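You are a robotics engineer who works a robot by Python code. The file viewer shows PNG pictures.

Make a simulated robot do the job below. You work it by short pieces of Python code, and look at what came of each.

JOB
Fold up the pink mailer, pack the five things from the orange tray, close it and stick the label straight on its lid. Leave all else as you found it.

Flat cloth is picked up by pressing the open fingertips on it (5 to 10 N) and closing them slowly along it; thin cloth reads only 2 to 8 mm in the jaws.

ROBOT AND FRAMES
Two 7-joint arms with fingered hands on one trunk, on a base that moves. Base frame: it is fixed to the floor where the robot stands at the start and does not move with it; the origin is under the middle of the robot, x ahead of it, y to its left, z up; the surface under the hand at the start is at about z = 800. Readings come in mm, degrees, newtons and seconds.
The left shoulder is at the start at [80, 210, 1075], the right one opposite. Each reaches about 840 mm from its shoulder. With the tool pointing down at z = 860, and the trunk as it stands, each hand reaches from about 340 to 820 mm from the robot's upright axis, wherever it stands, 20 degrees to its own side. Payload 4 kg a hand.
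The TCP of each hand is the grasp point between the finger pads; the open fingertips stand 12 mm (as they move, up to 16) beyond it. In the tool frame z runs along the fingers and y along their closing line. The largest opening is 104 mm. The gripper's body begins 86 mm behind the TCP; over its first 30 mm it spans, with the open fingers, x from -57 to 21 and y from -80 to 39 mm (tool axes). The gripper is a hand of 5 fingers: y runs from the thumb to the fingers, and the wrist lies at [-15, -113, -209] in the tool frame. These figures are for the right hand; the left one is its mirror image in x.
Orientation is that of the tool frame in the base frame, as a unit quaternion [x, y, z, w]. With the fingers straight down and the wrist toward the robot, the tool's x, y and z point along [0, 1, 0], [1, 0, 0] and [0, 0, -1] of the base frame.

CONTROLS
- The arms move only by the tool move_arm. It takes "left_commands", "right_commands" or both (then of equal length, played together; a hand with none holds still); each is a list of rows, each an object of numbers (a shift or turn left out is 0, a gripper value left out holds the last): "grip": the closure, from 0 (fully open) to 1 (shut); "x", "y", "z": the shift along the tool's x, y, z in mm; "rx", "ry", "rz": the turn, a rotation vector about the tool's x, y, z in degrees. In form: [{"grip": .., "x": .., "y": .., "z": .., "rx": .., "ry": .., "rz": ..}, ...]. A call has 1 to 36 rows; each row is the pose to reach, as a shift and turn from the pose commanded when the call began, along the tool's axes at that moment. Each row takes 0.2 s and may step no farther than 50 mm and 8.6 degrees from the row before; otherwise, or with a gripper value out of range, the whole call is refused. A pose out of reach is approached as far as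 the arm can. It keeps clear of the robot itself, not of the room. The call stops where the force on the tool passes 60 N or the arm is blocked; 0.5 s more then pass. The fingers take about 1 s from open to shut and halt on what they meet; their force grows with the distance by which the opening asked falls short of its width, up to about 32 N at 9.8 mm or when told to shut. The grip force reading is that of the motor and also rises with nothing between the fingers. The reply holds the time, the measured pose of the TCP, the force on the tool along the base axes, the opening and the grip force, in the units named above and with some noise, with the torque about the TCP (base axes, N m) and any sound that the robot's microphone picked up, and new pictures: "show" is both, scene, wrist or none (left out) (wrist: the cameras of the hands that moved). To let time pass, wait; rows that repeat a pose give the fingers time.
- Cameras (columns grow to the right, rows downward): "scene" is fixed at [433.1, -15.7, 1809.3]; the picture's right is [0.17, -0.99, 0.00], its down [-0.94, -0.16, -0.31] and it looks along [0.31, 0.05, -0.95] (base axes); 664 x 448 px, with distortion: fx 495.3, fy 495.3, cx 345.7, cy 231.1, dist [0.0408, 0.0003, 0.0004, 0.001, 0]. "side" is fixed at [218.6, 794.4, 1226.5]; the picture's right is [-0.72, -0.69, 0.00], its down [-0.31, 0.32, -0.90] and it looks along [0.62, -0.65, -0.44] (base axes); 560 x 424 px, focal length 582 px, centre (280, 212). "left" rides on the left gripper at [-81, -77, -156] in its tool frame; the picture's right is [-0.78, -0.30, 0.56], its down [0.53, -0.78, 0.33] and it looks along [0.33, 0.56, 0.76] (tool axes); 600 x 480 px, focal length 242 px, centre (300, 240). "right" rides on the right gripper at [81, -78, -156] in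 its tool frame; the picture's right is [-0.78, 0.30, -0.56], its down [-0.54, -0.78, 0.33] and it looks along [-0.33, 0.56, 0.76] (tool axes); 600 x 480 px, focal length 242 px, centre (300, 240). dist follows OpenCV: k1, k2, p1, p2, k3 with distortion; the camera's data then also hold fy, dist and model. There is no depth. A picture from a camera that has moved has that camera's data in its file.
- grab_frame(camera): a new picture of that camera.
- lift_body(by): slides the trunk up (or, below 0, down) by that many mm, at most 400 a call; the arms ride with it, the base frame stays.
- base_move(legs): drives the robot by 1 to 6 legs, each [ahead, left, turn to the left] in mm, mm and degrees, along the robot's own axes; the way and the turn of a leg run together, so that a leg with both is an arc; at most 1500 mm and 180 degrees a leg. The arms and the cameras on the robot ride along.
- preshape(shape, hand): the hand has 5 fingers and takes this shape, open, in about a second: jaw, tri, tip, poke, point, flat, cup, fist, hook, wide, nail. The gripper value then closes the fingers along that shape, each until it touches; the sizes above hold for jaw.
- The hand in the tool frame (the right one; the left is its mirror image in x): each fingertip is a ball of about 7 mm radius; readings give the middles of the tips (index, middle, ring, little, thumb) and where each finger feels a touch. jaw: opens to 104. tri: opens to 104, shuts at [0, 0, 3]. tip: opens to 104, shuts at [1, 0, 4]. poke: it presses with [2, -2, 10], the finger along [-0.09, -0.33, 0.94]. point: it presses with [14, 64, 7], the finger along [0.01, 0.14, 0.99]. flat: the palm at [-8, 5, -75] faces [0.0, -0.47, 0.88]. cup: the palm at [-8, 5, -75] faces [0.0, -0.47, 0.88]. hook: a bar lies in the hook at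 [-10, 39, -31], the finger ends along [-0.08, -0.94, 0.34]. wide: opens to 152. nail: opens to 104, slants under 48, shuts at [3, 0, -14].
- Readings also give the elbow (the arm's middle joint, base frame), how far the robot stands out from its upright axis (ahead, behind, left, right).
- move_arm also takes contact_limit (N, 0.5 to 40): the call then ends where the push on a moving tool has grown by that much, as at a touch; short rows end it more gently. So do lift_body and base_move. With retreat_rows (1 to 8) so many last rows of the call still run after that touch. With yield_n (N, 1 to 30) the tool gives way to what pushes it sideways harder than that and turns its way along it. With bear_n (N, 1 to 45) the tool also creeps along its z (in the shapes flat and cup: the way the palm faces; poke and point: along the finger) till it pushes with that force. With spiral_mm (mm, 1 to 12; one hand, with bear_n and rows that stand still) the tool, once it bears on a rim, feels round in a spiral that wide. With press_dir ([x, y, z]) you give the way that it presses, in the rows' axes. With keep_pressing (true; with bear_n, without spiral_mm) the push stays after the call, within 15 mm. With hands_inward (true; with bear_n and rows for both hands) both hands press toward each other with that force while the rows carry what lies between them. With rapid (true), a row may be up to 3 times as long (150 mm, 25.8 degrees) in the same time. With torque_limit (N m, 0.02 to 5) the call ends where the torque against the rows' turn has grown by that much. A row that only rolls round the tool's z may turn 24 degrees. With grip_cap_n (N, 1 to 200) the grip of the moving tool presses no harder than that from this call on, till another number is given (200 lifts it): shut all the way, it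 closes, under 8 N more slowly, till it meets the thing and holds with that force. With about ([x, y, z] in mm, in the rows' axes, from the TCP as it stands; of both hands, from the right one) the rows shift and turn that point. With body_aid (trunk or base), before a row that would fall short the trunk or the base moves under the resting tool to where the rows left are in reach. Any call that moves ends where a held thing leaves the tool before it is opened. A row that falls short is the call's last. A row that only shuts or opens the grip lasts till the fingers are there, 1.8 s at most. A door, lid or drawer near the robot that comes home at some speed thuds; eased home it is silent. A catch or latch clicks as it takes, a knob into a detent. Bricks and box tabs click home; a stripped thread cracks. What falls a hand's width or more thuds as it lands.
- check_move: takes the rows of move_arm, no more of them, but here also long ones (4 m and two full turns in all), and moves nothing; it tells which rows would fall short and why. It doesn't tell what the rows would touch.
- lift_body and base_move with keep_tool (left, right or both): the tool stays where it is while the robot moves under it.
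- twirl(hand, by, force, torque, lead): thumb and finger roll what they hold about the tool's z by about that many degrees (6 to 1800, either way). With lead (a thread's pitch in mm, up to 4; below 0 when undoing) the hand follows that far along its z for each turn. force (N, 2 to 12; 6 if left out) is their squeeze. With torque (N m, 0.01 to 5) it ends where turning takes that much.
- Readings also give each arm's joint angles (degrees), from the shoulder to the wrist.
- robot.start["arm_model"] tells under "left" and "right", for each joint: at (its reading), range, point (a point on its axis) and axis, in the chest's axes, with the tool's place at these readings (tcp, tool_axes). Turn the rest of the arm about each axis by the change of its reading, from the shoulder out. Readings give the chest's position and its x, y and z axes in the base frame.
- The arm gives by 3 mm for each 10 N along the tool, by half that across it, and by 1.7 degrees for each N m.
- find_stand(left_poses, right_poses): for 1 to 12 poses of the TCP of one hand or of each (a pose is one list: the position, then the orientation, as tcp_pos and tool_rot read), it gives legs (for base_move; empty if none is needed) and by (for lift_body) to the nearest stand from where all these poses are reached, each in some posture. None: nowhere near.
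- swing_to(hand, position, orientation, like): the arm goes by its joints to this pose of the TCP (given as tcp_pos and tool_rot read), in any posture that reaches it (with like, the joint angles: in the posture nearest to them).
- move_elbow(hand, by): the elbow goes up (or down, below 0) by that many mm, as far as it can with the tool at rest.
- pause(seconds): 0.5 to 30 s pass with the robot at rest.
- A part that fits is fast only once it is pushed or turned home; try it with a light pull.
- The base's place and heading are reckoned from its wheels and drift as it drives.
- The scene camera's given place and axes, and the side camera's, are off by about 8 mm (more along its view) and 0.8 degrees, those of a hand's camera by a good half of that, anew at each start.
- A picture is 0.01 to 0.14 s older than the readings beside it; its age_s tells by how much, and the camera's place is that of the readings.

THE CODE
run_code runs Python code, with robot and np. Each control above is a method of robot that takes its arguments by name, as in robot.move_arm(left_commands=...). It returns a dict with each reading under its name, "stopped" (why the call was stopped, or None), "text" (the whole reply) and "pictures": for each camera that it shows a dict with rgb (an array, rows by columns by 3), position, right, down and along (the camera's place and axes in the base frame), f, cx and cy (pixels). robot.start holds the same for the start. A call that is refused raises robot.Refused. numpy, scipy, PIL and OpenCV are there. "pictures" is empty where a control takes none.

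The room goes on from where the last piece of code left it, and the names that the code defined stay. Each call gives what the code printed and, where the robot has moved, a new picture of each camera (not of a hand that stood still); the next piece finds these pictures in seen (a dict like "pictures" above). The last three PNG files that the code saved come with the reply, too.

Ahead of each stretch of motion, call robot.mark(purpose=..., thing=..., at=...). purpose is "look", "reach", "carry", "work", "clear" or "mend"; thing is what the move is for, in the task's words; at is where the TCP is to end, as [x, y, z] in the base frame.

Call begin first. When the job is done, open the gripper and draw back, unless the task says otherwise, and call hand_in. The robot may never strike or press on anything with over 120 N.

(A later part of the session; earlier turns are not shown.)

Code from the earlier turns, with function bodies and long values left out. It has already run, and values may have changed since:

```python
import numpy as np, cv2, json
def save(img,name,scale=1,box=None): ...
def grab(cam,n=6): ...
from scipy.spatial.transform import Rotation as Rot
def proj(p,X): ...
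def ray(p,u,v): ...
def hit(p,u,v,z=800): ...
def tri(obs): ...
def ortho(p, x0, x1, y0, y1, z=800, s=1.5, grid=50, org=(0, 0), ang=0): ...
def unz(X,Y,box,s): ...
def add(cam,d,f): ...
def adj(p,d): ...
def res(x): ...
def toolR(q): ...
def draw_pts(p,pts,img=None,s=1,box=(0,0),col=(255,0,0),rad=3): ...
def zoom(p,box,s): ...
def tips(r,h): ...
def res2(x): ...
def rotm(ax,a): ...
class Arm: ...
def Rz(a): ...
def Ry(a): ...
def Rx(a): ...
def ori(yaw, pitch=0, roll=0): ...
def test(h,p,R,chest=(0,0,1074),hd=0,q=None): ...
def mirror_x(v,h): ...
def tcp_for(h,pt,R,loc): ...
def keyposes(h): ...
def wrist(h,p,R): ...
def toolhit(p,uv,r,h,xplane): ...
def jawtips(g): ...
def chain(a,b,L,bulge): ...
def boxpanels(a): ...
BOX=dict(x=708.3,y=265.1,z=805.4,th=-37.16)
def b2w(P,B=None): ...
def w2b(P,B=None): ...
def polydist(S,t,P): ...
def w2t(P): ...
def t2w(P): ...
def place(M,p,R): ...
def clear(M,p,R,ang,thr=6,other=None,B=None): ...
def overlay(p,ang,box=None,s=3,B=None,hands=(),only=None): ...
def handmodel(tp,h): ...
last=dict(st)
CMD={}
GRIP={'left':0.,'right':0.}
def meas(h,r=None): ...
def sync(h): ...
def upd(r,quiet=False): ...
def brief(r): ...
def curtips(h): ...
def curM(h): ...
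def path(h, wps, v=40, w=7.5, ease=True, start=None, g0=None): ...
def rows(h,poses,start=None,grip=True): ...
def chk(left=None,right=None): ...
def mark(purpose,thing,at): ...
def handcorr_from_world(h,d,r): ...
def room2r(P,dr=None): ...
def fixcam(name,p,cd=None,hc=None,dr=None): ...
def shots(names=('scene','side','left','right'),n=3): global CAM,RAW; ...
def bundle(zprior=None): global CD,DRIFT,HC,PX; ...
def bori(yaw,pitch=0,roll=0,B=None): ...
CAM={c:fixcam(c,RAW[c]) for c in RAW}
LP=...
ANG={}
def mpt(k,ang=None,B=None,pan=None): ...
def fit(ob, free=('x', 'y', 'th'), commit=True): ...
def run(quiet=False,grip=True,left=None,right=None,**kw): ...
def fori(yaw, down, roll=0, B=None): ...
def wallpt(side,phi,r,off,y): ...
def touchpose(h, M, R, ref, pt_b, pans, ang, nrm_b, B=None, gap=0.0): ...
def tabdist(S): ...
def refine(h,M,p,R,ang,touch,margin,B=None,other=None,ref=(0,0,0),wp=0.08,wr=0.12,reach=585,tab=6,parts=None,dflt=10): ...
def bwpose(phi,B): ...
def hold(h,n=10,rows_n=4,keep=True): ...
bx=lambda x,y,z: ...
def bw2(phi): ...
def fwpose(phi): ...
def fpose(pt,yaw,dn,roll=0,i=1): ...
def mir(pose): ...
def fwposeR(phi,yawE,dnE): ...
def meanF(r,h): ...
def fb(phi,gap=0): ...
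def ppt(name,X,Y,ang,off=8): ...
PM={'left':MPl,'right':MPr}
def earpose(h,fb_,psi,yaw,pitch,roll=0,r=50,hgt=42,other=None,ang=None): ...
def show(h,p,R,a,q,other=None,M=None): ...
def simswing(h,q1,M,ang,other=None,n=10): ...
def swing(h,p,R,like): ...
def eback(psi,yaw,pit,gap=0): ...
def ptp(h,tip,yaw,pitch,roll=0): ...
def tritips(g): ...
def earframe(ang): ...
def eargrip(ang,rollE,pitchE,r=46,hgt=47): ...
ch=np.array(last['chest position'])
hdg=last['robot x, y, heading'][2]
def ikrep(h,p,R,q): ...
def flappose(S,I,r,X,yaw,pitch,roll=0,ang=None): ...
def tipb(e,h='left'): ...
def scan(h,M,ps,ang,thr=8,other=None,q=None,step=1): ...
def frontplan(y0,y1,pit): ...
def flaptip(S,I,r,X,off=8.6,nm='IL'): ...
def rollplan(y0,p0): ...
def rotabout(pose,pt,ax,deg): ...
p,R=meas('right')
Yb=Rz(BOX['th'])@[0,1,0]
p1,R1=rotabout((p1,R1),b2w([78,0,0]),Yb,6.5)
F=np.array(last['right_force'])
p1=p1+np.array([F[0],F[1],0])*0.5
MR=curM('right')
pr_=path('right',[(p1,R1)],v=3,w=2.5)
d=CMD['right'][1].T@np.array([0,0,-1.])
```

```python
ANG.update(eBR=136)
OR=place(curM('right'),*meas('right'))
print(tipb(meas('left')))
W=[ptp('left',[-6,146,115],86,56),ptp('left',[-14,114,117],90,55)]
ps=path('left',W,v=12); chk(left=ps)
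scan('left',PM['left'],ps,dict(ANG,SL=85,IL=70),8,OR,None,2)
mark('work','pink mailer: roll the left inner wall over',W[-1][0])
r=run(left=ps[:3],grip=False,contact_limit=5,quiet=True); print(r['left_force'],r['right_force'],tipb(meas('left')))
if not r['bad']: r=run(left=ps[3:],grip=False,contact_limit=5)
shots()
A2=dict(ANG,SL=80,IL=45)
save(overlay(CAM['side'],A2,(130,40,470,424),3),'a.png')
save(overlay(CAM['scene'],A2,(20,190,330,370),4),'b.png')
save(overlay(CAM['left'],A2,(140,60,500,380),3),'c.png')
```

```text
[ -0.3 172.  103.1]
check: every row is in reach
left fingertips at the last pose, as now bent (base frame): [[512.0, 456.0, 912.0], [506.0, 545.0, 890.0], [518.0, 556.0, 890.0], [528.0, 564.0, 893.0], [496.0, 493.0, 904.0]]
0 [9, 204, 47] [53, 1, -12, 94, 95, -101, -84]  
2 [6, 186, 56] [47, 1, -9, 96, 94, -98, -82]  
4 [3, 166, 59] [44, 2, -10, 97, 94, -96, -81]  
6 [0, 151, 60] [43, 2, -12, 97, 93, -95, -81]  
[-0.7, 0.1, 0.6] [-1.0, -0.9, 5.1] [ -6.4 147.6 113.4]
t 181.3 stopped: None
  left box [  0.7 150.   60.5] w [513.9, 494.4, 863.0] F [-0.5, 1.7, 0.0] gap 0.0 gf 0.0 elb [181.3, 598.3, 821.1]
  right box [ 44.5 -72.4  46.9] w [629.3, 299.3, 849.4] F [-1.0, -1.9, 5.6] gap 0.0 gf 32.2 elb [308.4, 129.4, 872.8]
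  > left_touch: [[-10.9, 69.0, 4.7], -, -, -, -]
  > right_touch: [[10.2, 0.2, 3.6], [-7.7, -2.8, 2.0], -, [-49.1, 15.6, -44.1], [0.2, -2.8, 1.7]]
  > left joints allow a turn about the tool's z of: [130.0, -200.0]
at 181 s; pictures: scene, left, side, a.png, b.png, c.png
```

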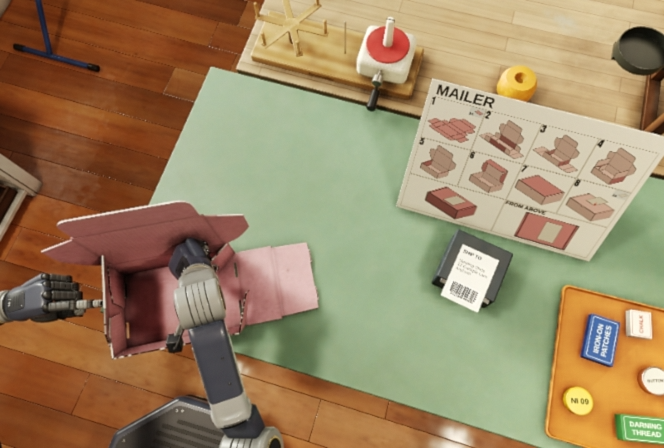

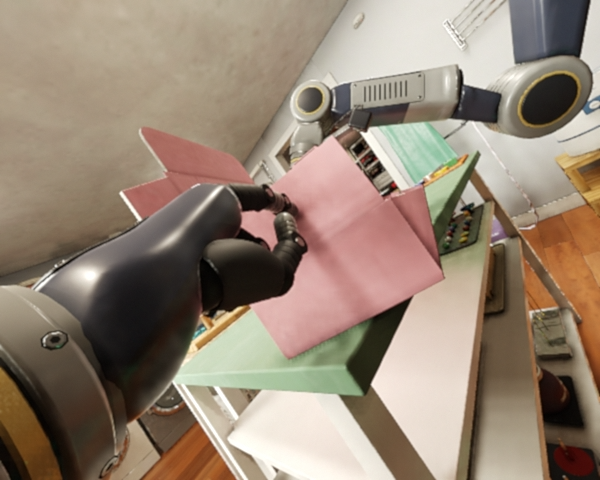

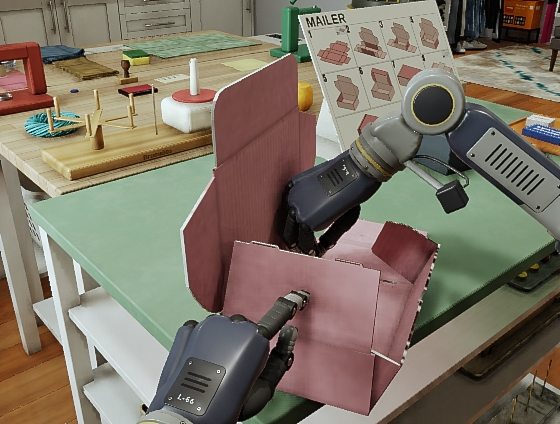

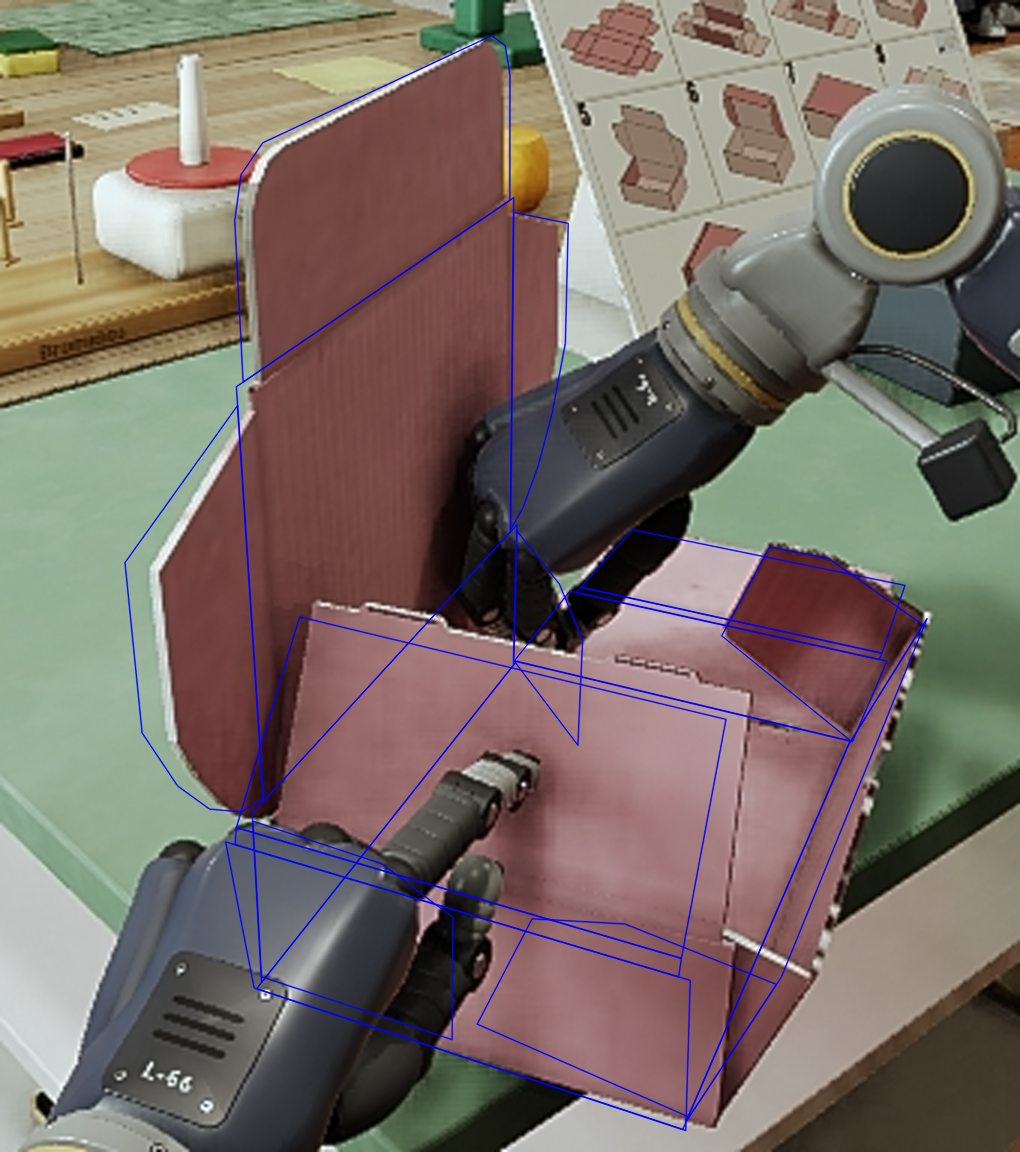

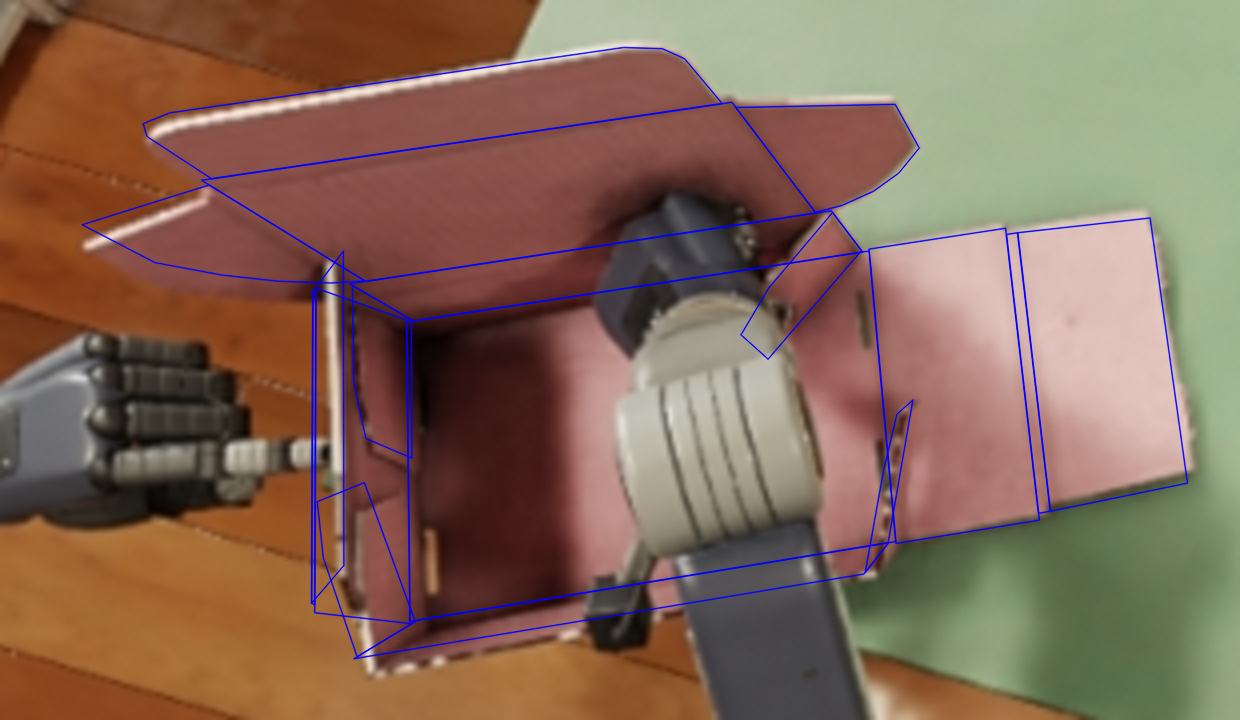

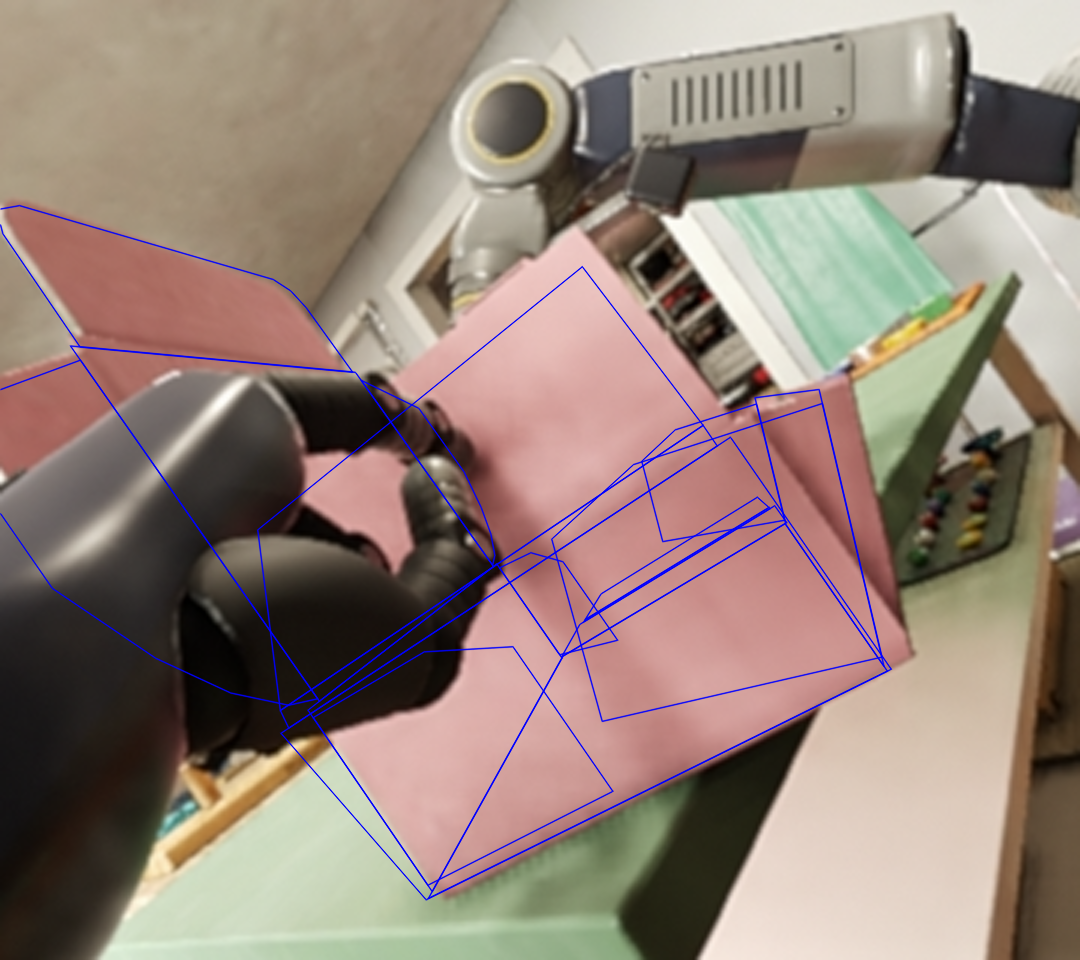

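```python
ANG.update(SL=90,IL=22,eFL=88)
LP['aLF']=('SL',-77.5,119.5); LP['aLB']=('SL',77.5,119.5)
fit([('scene',(20,190,330,370),4,{'sLF':(431,562),'sRB':(864,317),'iRB':(1144,211),'iRF':(1191,470),'fL':(376,674),'wL':(86,247),'wR':(891,100),'lidL':(208,189),'lidR':(728,99)}),
     ('side',(130,40,470,424),3,{'fL':(812,972),'fR':(926,616),'iLF':(752,693),'iLB':(316,602),'oLF':(735,945),'aLF':(717,1125),'wL':(156,569),'wR':(560,223),'lidL':(251,387),'lidR':(507,201),'eRF':(774,545)}),
     ('left',(140,60,500,380),3,{'iLF':(578,227),'oLF':(760,428),'fL':(848,376),'aLF':(913,655),'aLB':(441,899)})],free=('x','y','th','B','lid','F','SL','IL','wL'))
print(w2b(tips(last,'left'))[0]); print(w2t(b2w([[0,117,0],[-41,115,0],[41,115,0]])))
save(overlay(CAM['side'],ANG,(130,40,470,424),3),'a.png')
save(overlay(CAM['scene'],None,(60,220,170,370),8),'b.png')
save(overlay(CAM['right'],ANG,(120,0,400,130),4),'c.png')
```

```text
{'x': 560.5, 'y': 349.4, 'th': 21.3, 'B': 92.6, 'lid': -5.9, 'F': 69.8, 'SL': 91.0, 'IL': 19.3, 'wL': 1.8} res {'sc:fL': (-2.4, 0.1), 'sc:lidL': (-2.0, 0.6), 'le:iLF': (1.7, -0.2), 'le:oLF': (-3.1, -4.9), 'le:fL': (-0.6, -1.8), 'le:aLF': (0.1, -2.8), 'le:aLB': (0.3, -3.1)}
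[ -5.5 117.  112.5]
[[ 16.1  47.9   1.7]
 [-19.4  68.4   1.7]
 [ 53.5  30.9   1.7]]
at 181 s; pictures: a.png, b.png, c.png
```

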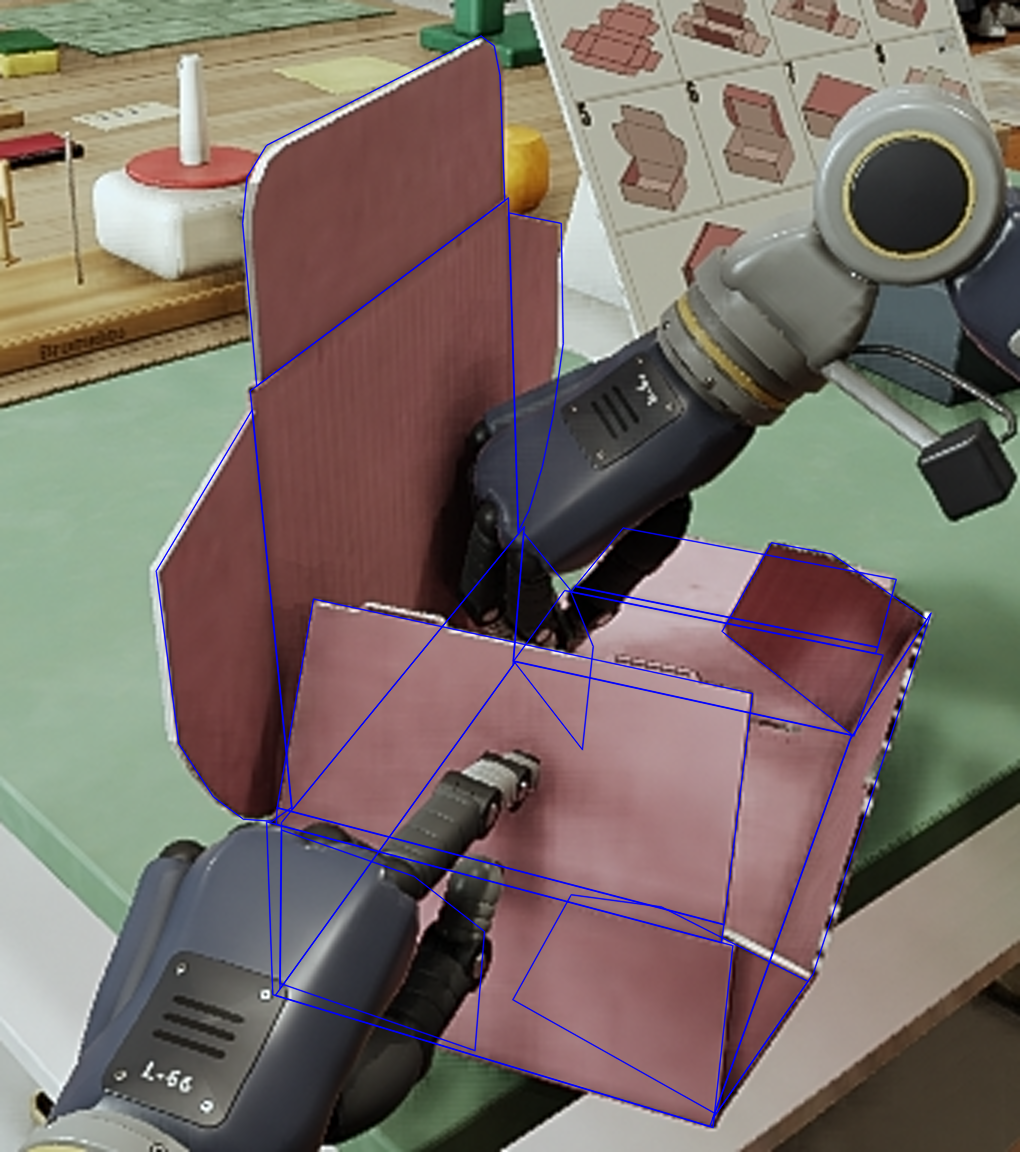

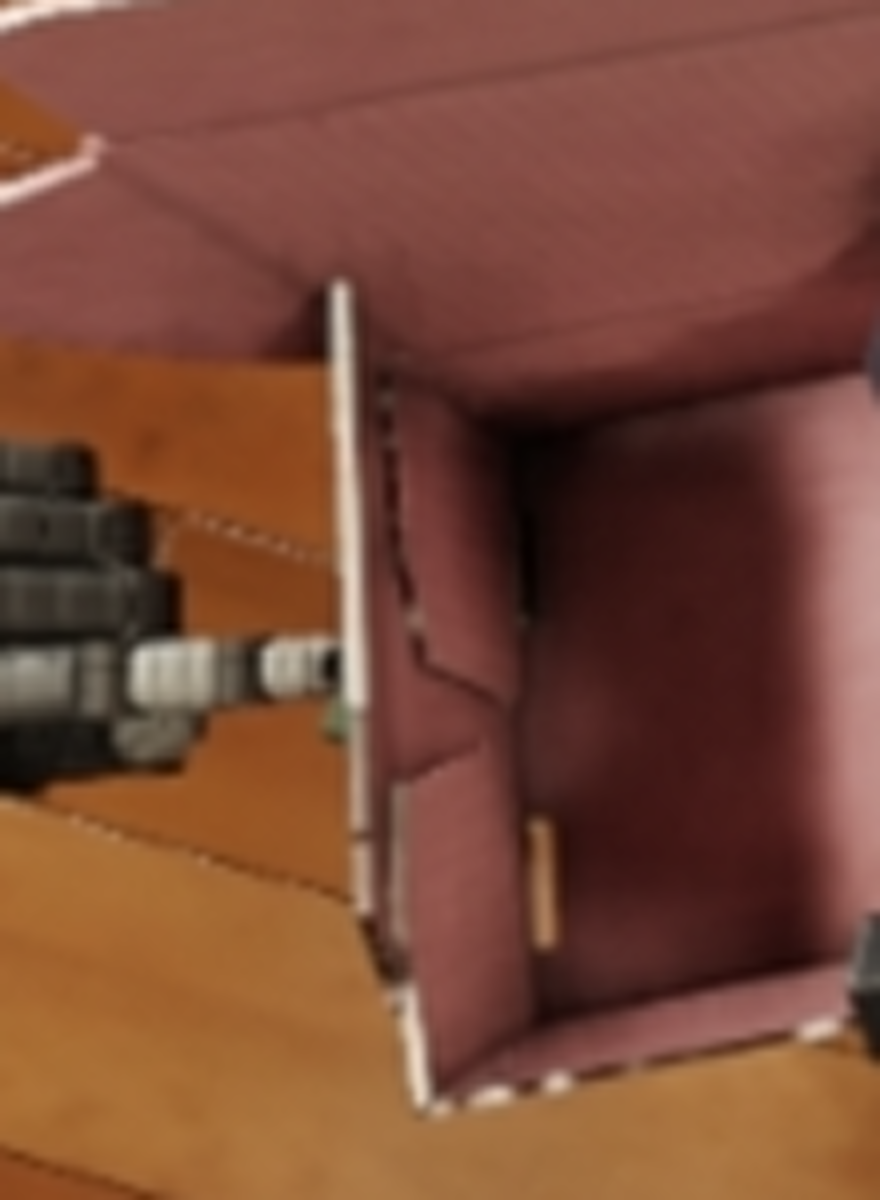

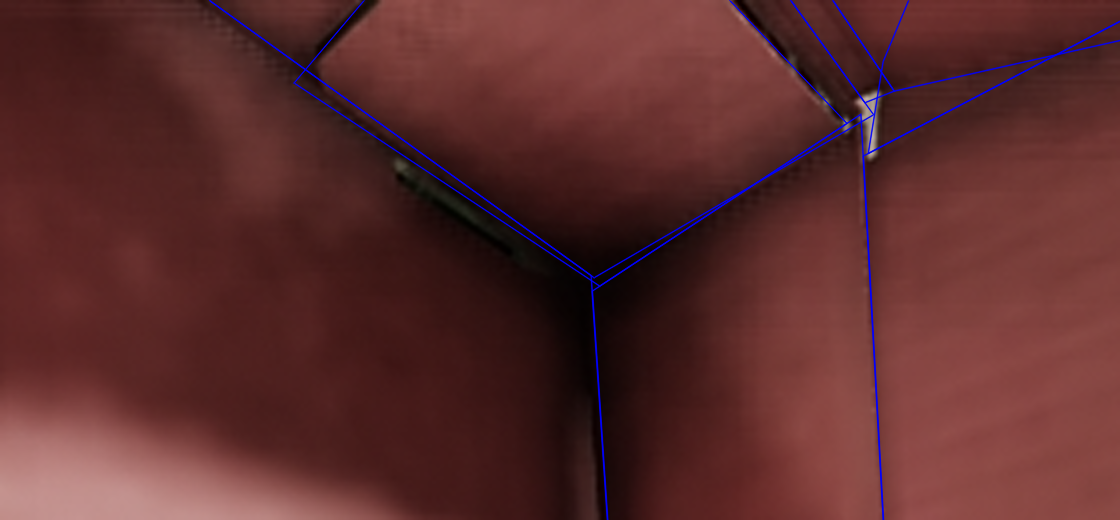

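```python
ANG.update(B=91.5,lid=-4)
W=[ptp('left',[-8,105,123],90,48)]
r=run(left=path('left',W,v=10),grip=False,quiet=True); print(r['left_force'],r['right_force'],tipb(meas('left')))
if not r['bad']:
    upd(robot.preshape(shape='jaw',hand='left')); GRIP['left']=0
print(w2b(tips(last,'left')))
shots()
A2=dict(ANG,IL=35)
save(overlay(CAM['side'],A2,(130,40,470,424),3),'a.png')
save(overlay(CAM['scene'],A2,(20,190,330,370),4),'b.png')
save(overlay(CAM['left'],A2,(140,60,500,420),3),'c.png')
```

```text
[-2.2, 2.1, -0.4] [-1.1, -2.1, 5.9] [ -7.5 105.8 124. ]
t 183.0 stopped: None
  left box [  7.  149.2  72.3] w [512.8, 491.0, 874.8] F [-2.0, 4.0, 0.6] gap 94.8 gf 0.0 elb [181.9, 599.8, 824.5]
  right box [ 46.7 -73.2  46.5] w [630.6, 298.2, 849.0] F [0.5, -3.1, 6.1] gap 0.0 gf 32.3 elb [308.4, 129.4, 872.8]
  > left_touch: [-, [14.4, 51.1, 11.7], -, -, -]
  > right_touch: [[10.3, -0.5, 4.0], [-7.8, -2.0, 2.4], -, [-47.9, 14.9, -43.5], [0.0, -3.7, 2.0]]
[[  0.2 109.  111.8]
 [ 19.1 113.3 107.5]
 [ 34.2 115.3 107.5]
 [ 50.3 128.2 119.5]
 [  5.7 184.4  28.1]]
at 184 s; pictures: scene, left, side, a.png, b.png, c.png
```

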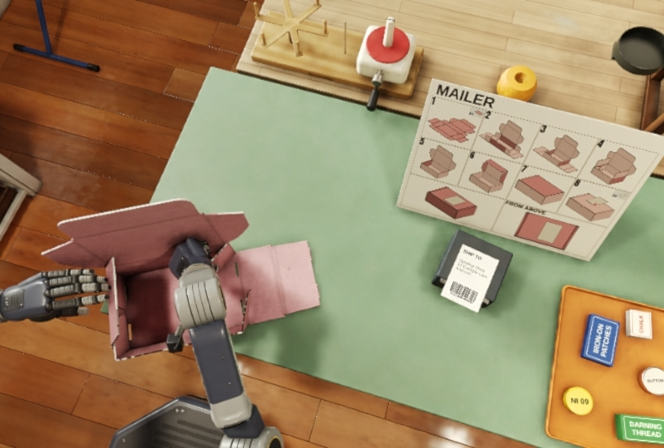

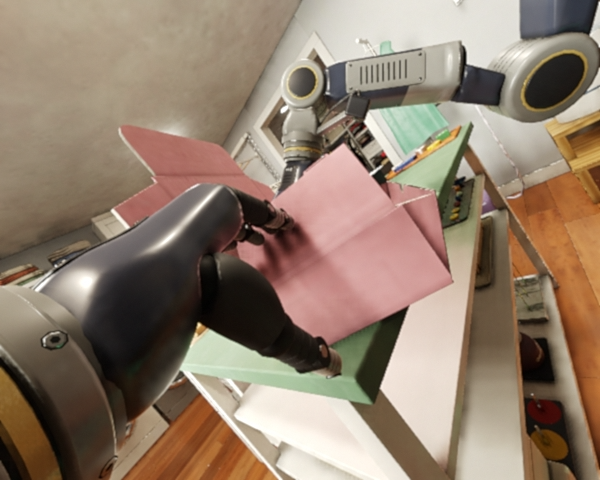

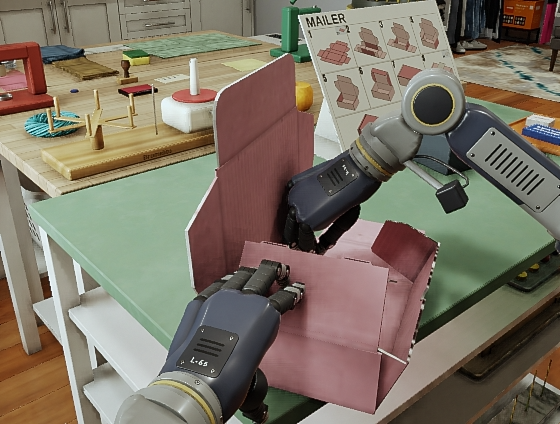

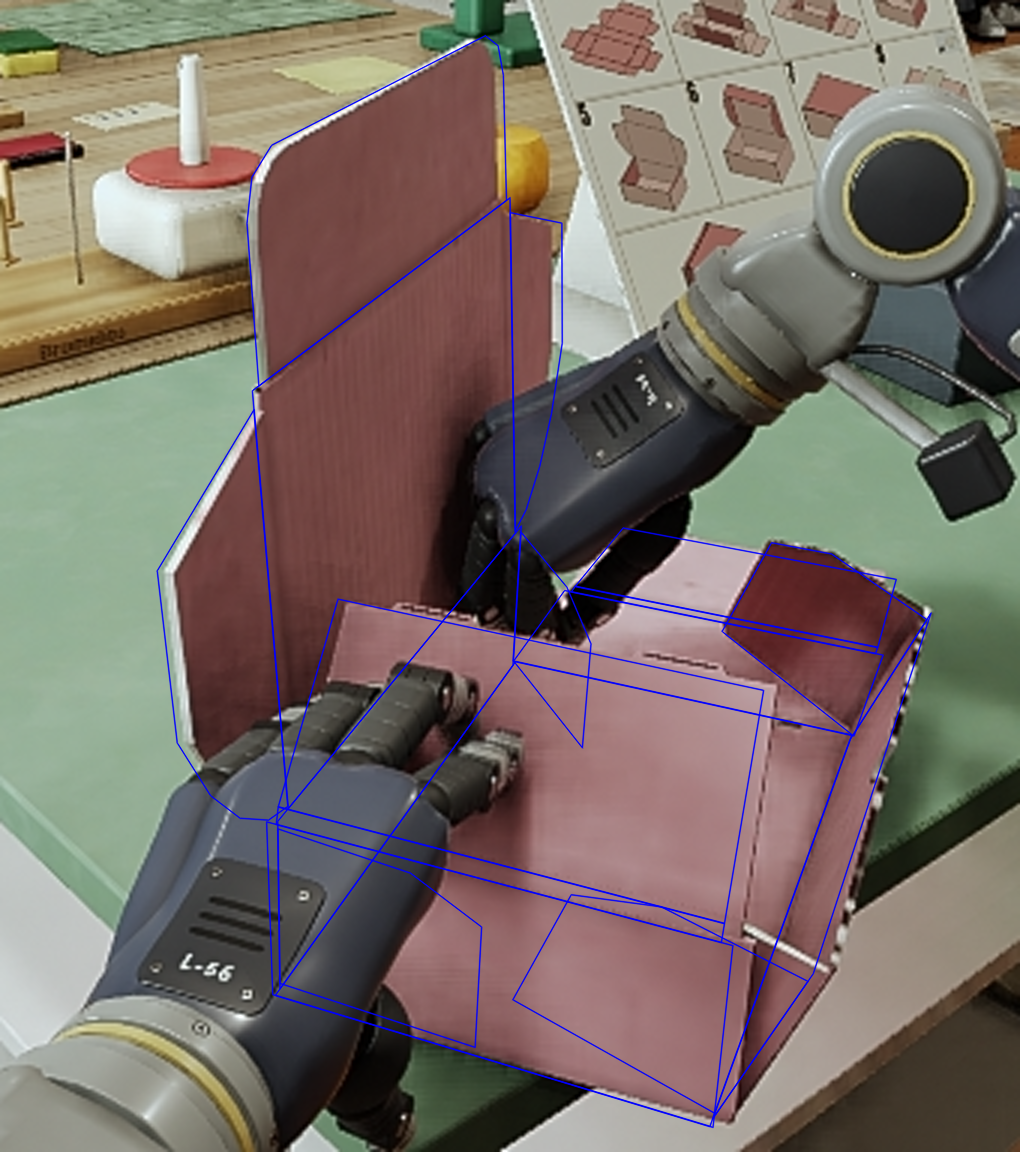

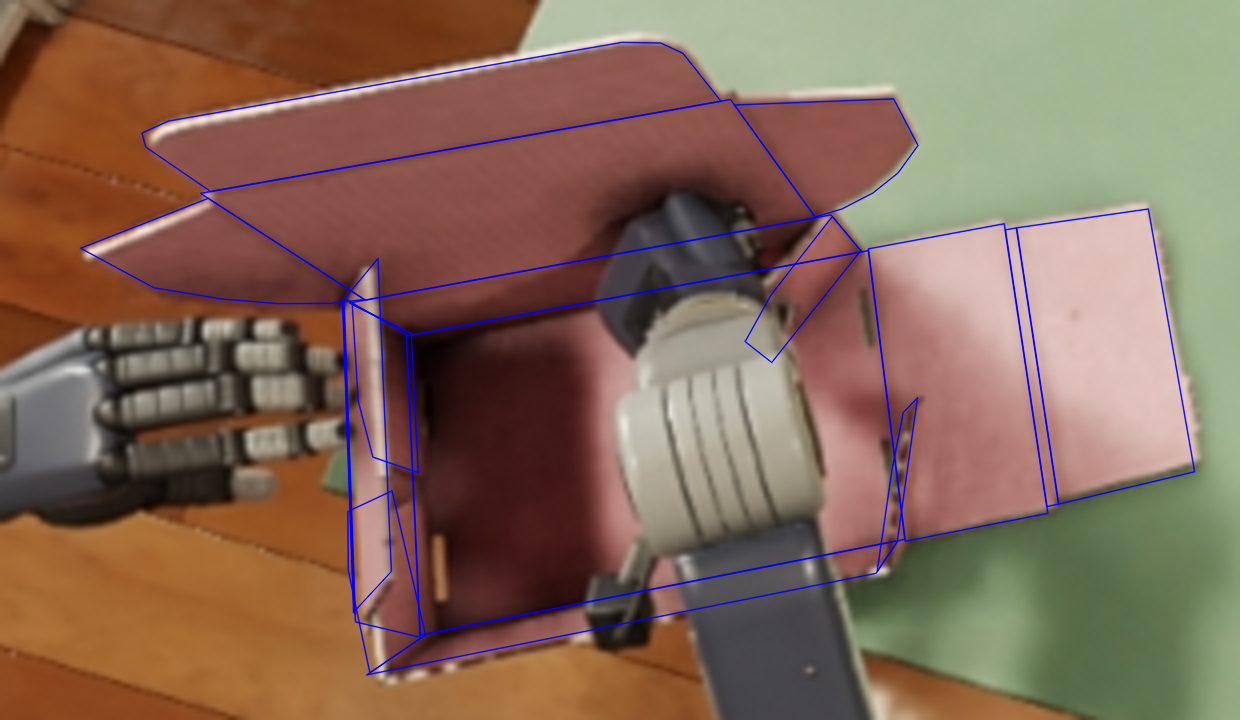

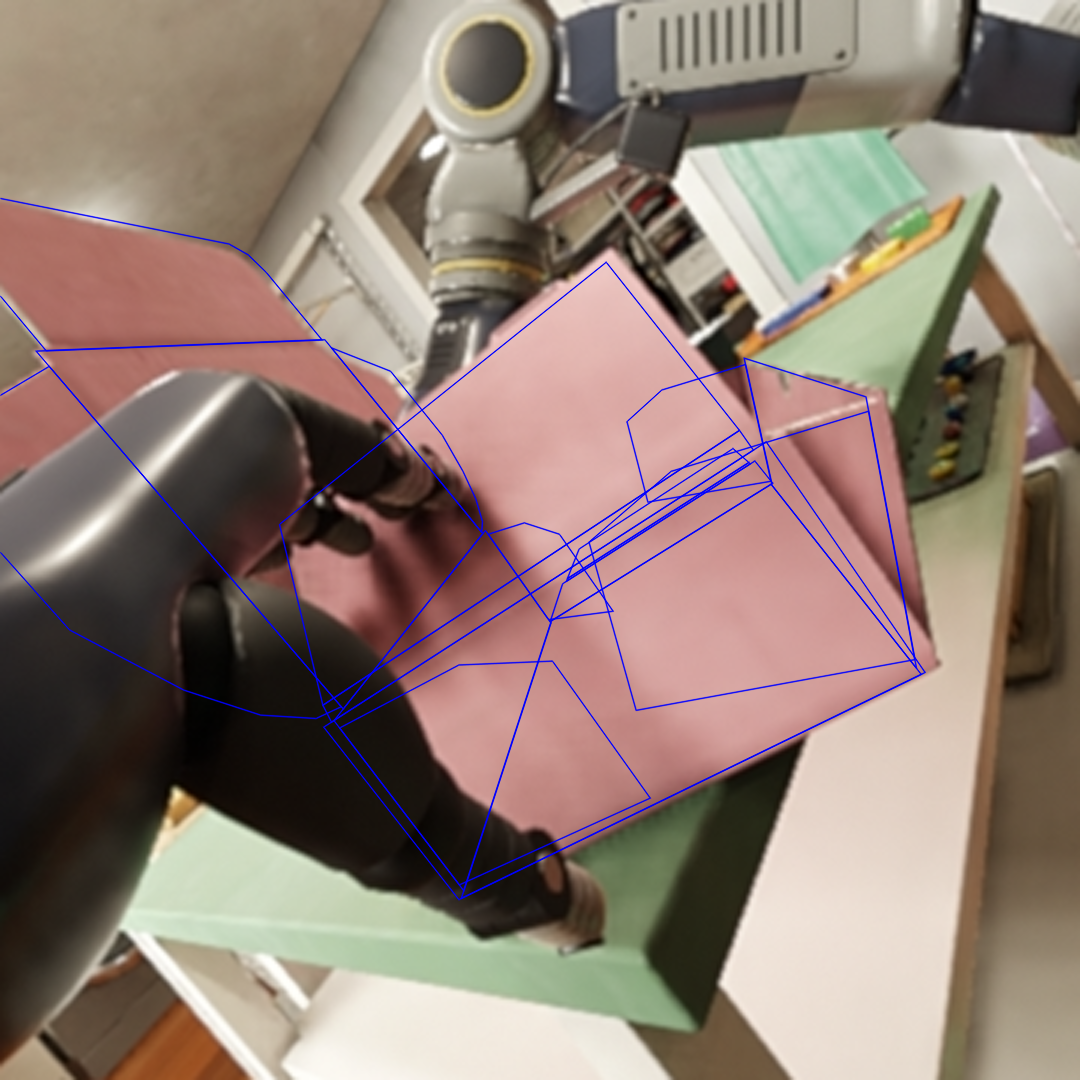

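```python
ANG.update(IL=32)
fit([('scene',(20,190,330,370),4,{'sLF':(440,568),'sRB':(867,317),'iRB':(1151,204),'iRF':(1198,462),'fL':(387,680),'wL':(86,256),'wR':(890,89)}),
     ('side',(130,40,470,424),3,{'fL':(833,969),'fR':(925,612),'iLF':(776,686),'iLB':(345,601),'oLF':(756,937),'aLF':(736,1120),'wL':(169,571),'wR':(551,225),'lidL':(259,389),'lidR':(499,201)}),
     ('left',(140,60,500,420),3,{'iLF':(612,249),'fL':(881,392),'aLF':(940,663),'aLB':(470,900)})],free=('x','y','th','lid','F','SL','IL'))
print(w2b(tips(last,'left')))
def jawpose(h,T,Fp,X,roll=0):
    # T, Fp: (|Y|, z) of the thumb tip's and the finger tips' middles
    s=1 if h=='left' else -1; T=np.array(T,float); Fp=np.array(Fp,float); v=Fp-T; d=np.linalg.norm(v)
    pitch=np.degrees(np.arctan2(v[1],-v[0])); R=bori(-90*s,pitch,roll); m=(T+Fp)/2
    return b2w([X,s*m[0],m[1]])-R[:,2]*3+R[:,1]*0.5,R,float(np.clip((119-d)/104,0,1))
def MJ(h): return lambda g:handmodel(jawtips(g),h)
def wallstate(Fp,S=91):
    v=np.array(Fp)-[117,76]; r=np.linalg.norm(v); return np.degrees(np.arctan2(-v[0],v[1])+np.arcsin(8.5/r))-1,r
JW=[((162,34),(90,115)),((142,40),(72,100)),((133.5,42),(63,78)),((132,37),(66,54)),((132,30),(79,34)),((132,26),(90,26))]
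JP=[jawpose('left',T,Fp,10) for T,Fp in JW]
for (T,Fp),e in zip(JW,JP):
    I,r_=wallstate(Fp); print(round(I),round(r_),round(e[2],2),clear(MJ('left')(e[2]),e[0],e[1],dict(ANG,IL=I),6,OR))
ps=path('left',JP,v=10,w=5); print(len(ps)); chk(left=ps)
scan('left',MJ('left'),ps,dict(ANG,SL=95,IL=180),-50,OR,None,3)
```

```text
{'x': 559.3, 'y': 346.8, 'th': 22.7, 'lid': -5.2, 'F': 69.7, 'SL': 91.5, 'IL': 31.8} res {'sc:fL': (-2.5, 0.8), 'si:fR': (1.7, -1.6), 'si:aLF': (-1.6, 0.5), 'le:fL': (-0.4, -3.2), 'le:aLF': (-1.0, -2.9), 'le:aLB': (-0.2, -2.7)}
[[  5.  110.9 111.8]
 [ 24.  114.7 107.5]
 [ 39.2 116.4 107.5]
 [ 55.6 128.9 119.5]
 [ 12.4 186.2  28.1]]
44 47 0.1 IL-mf3:-3
71 51 0.26 IL-mf3:-3
96 54 0.38 SL-th3:4 IL-mf3:-2
121 56 0.49 eBL-th3:5 SL-th3:3 IL-mf3:-2
145 57 0.63 eBL-th3:5 SL-th3:2 IL-mf3:-2
159 57 0.74 eBL-th2:4 SL-th3:2 PL-th2:6 IL-mf3:-3
14
check: every row is in reach
left fingertips at the last pose, as now bent (base frame): [[543.0, 397.0, 829.0], [559.0, 401.0, 828.0], [574.0, 407.0, 832.0], [588.0, 416.0, 851.0], [503.0, 506.0, 829.0]]
0 [11, 146, 73] [48, 2, -21, 105, 86, -91, -73]  
3 [10, 118, 75] [43, 3, -22, 108, 80, -85, -68]  
6 [10, 102, 66] [45, 10, -35, 111, 67, -84, -55]  
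9 [10, 99, 51] [54, 25, -59, 111, 61, -81, -38]  
12 [10, 108, 32] [55, 48, -79, 109, 64, -73, -19]
at 186 s; pictures: scene, side
```

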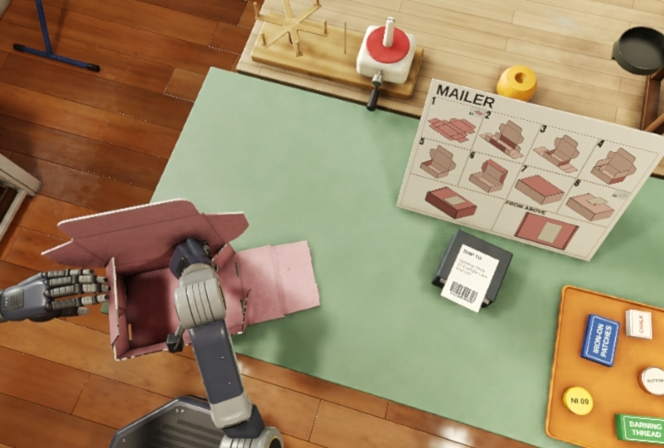

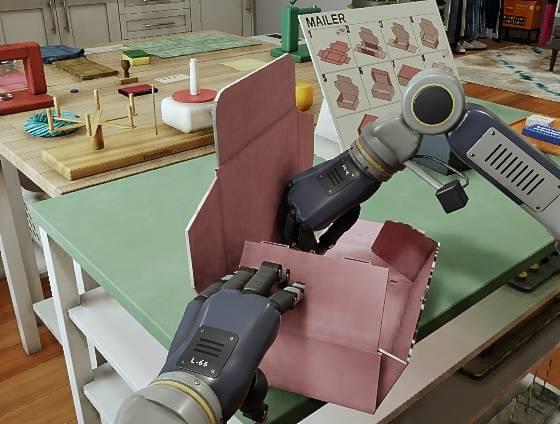

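```python
mark('work','pink mailer: roll the left inner wall over',JP[2][0])
ps=path('left',JP[:3],v=9,w=4.5)
r=run(left=ps,contact_limit=9)
print(np.round(curtips('left'),1)); print(w2b(tips(last,'left')))
shots()
A2=dict(ANG,IL=96)
save(overlay(CAM['side'],A2,(130,40,470,424),3),'a.png')
save(overlay(CAM['right'],A2,(0,0,420,300),2.5),'b.png')
save(overlay(CAM['left'],A2,(140,60,500,420),3),'c.png')
```

```text
t 189.4 stopped: stopped in row 9 (left hand): the force on the tool changed by as much as was asked; the commanded pose now lies on the row's line, as far along as the tool got
  left box [ 11.  101.6  70. ] w [530.2, 444.7, 872.5] F [-0.2, 0.4, 5.2] gap 60.6 gf 5.1 elb [212.5, 626.7, 825.9]
  right box [ 48.2 -72.   49. ] w [631.6, 299.0, 851.5] F [-0.9, -1.1, 1.8] gap 0.0 gf 32.6 elb [308.4, 129.4, 872.8]
  > left_touch: [[-5.9, 37.3, 10.0], [9.2, 40.3, 11.9], -, -, [-1.6, -28.2, 7.0]]
  > right_touch: [[10.2, -0.9, 4.1], [-7.7, -2.3, 2.8], -, -, [1.6, -4.2, 1.8]]
  > left joints allow a turn about the tool's z of: [180.0, -120.0]
  > stopped in row 9 (left hand): the force on the tool changed by as much as was asked; the commanded pose now lies on the row's line, as far along as the tool got
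[[  6.3  40.2   4. ]
 [-10.4  40.2   4.1]
 [-26.3  33.4   0.5]
 [-43.2  35.7 -12.7]
 [  0.1 -33.1   3.5]]
[[  4.7  64.8  86.8]
 [ 21.4  64.8  86.9]
 [ 37.3  72.6  86.7]
 [ 54.   77.3  99.4]
 [ 10.9 128.3  50.2]]
at 189 s; pictures: scene, left, side, a.png, b.png, c.png
```

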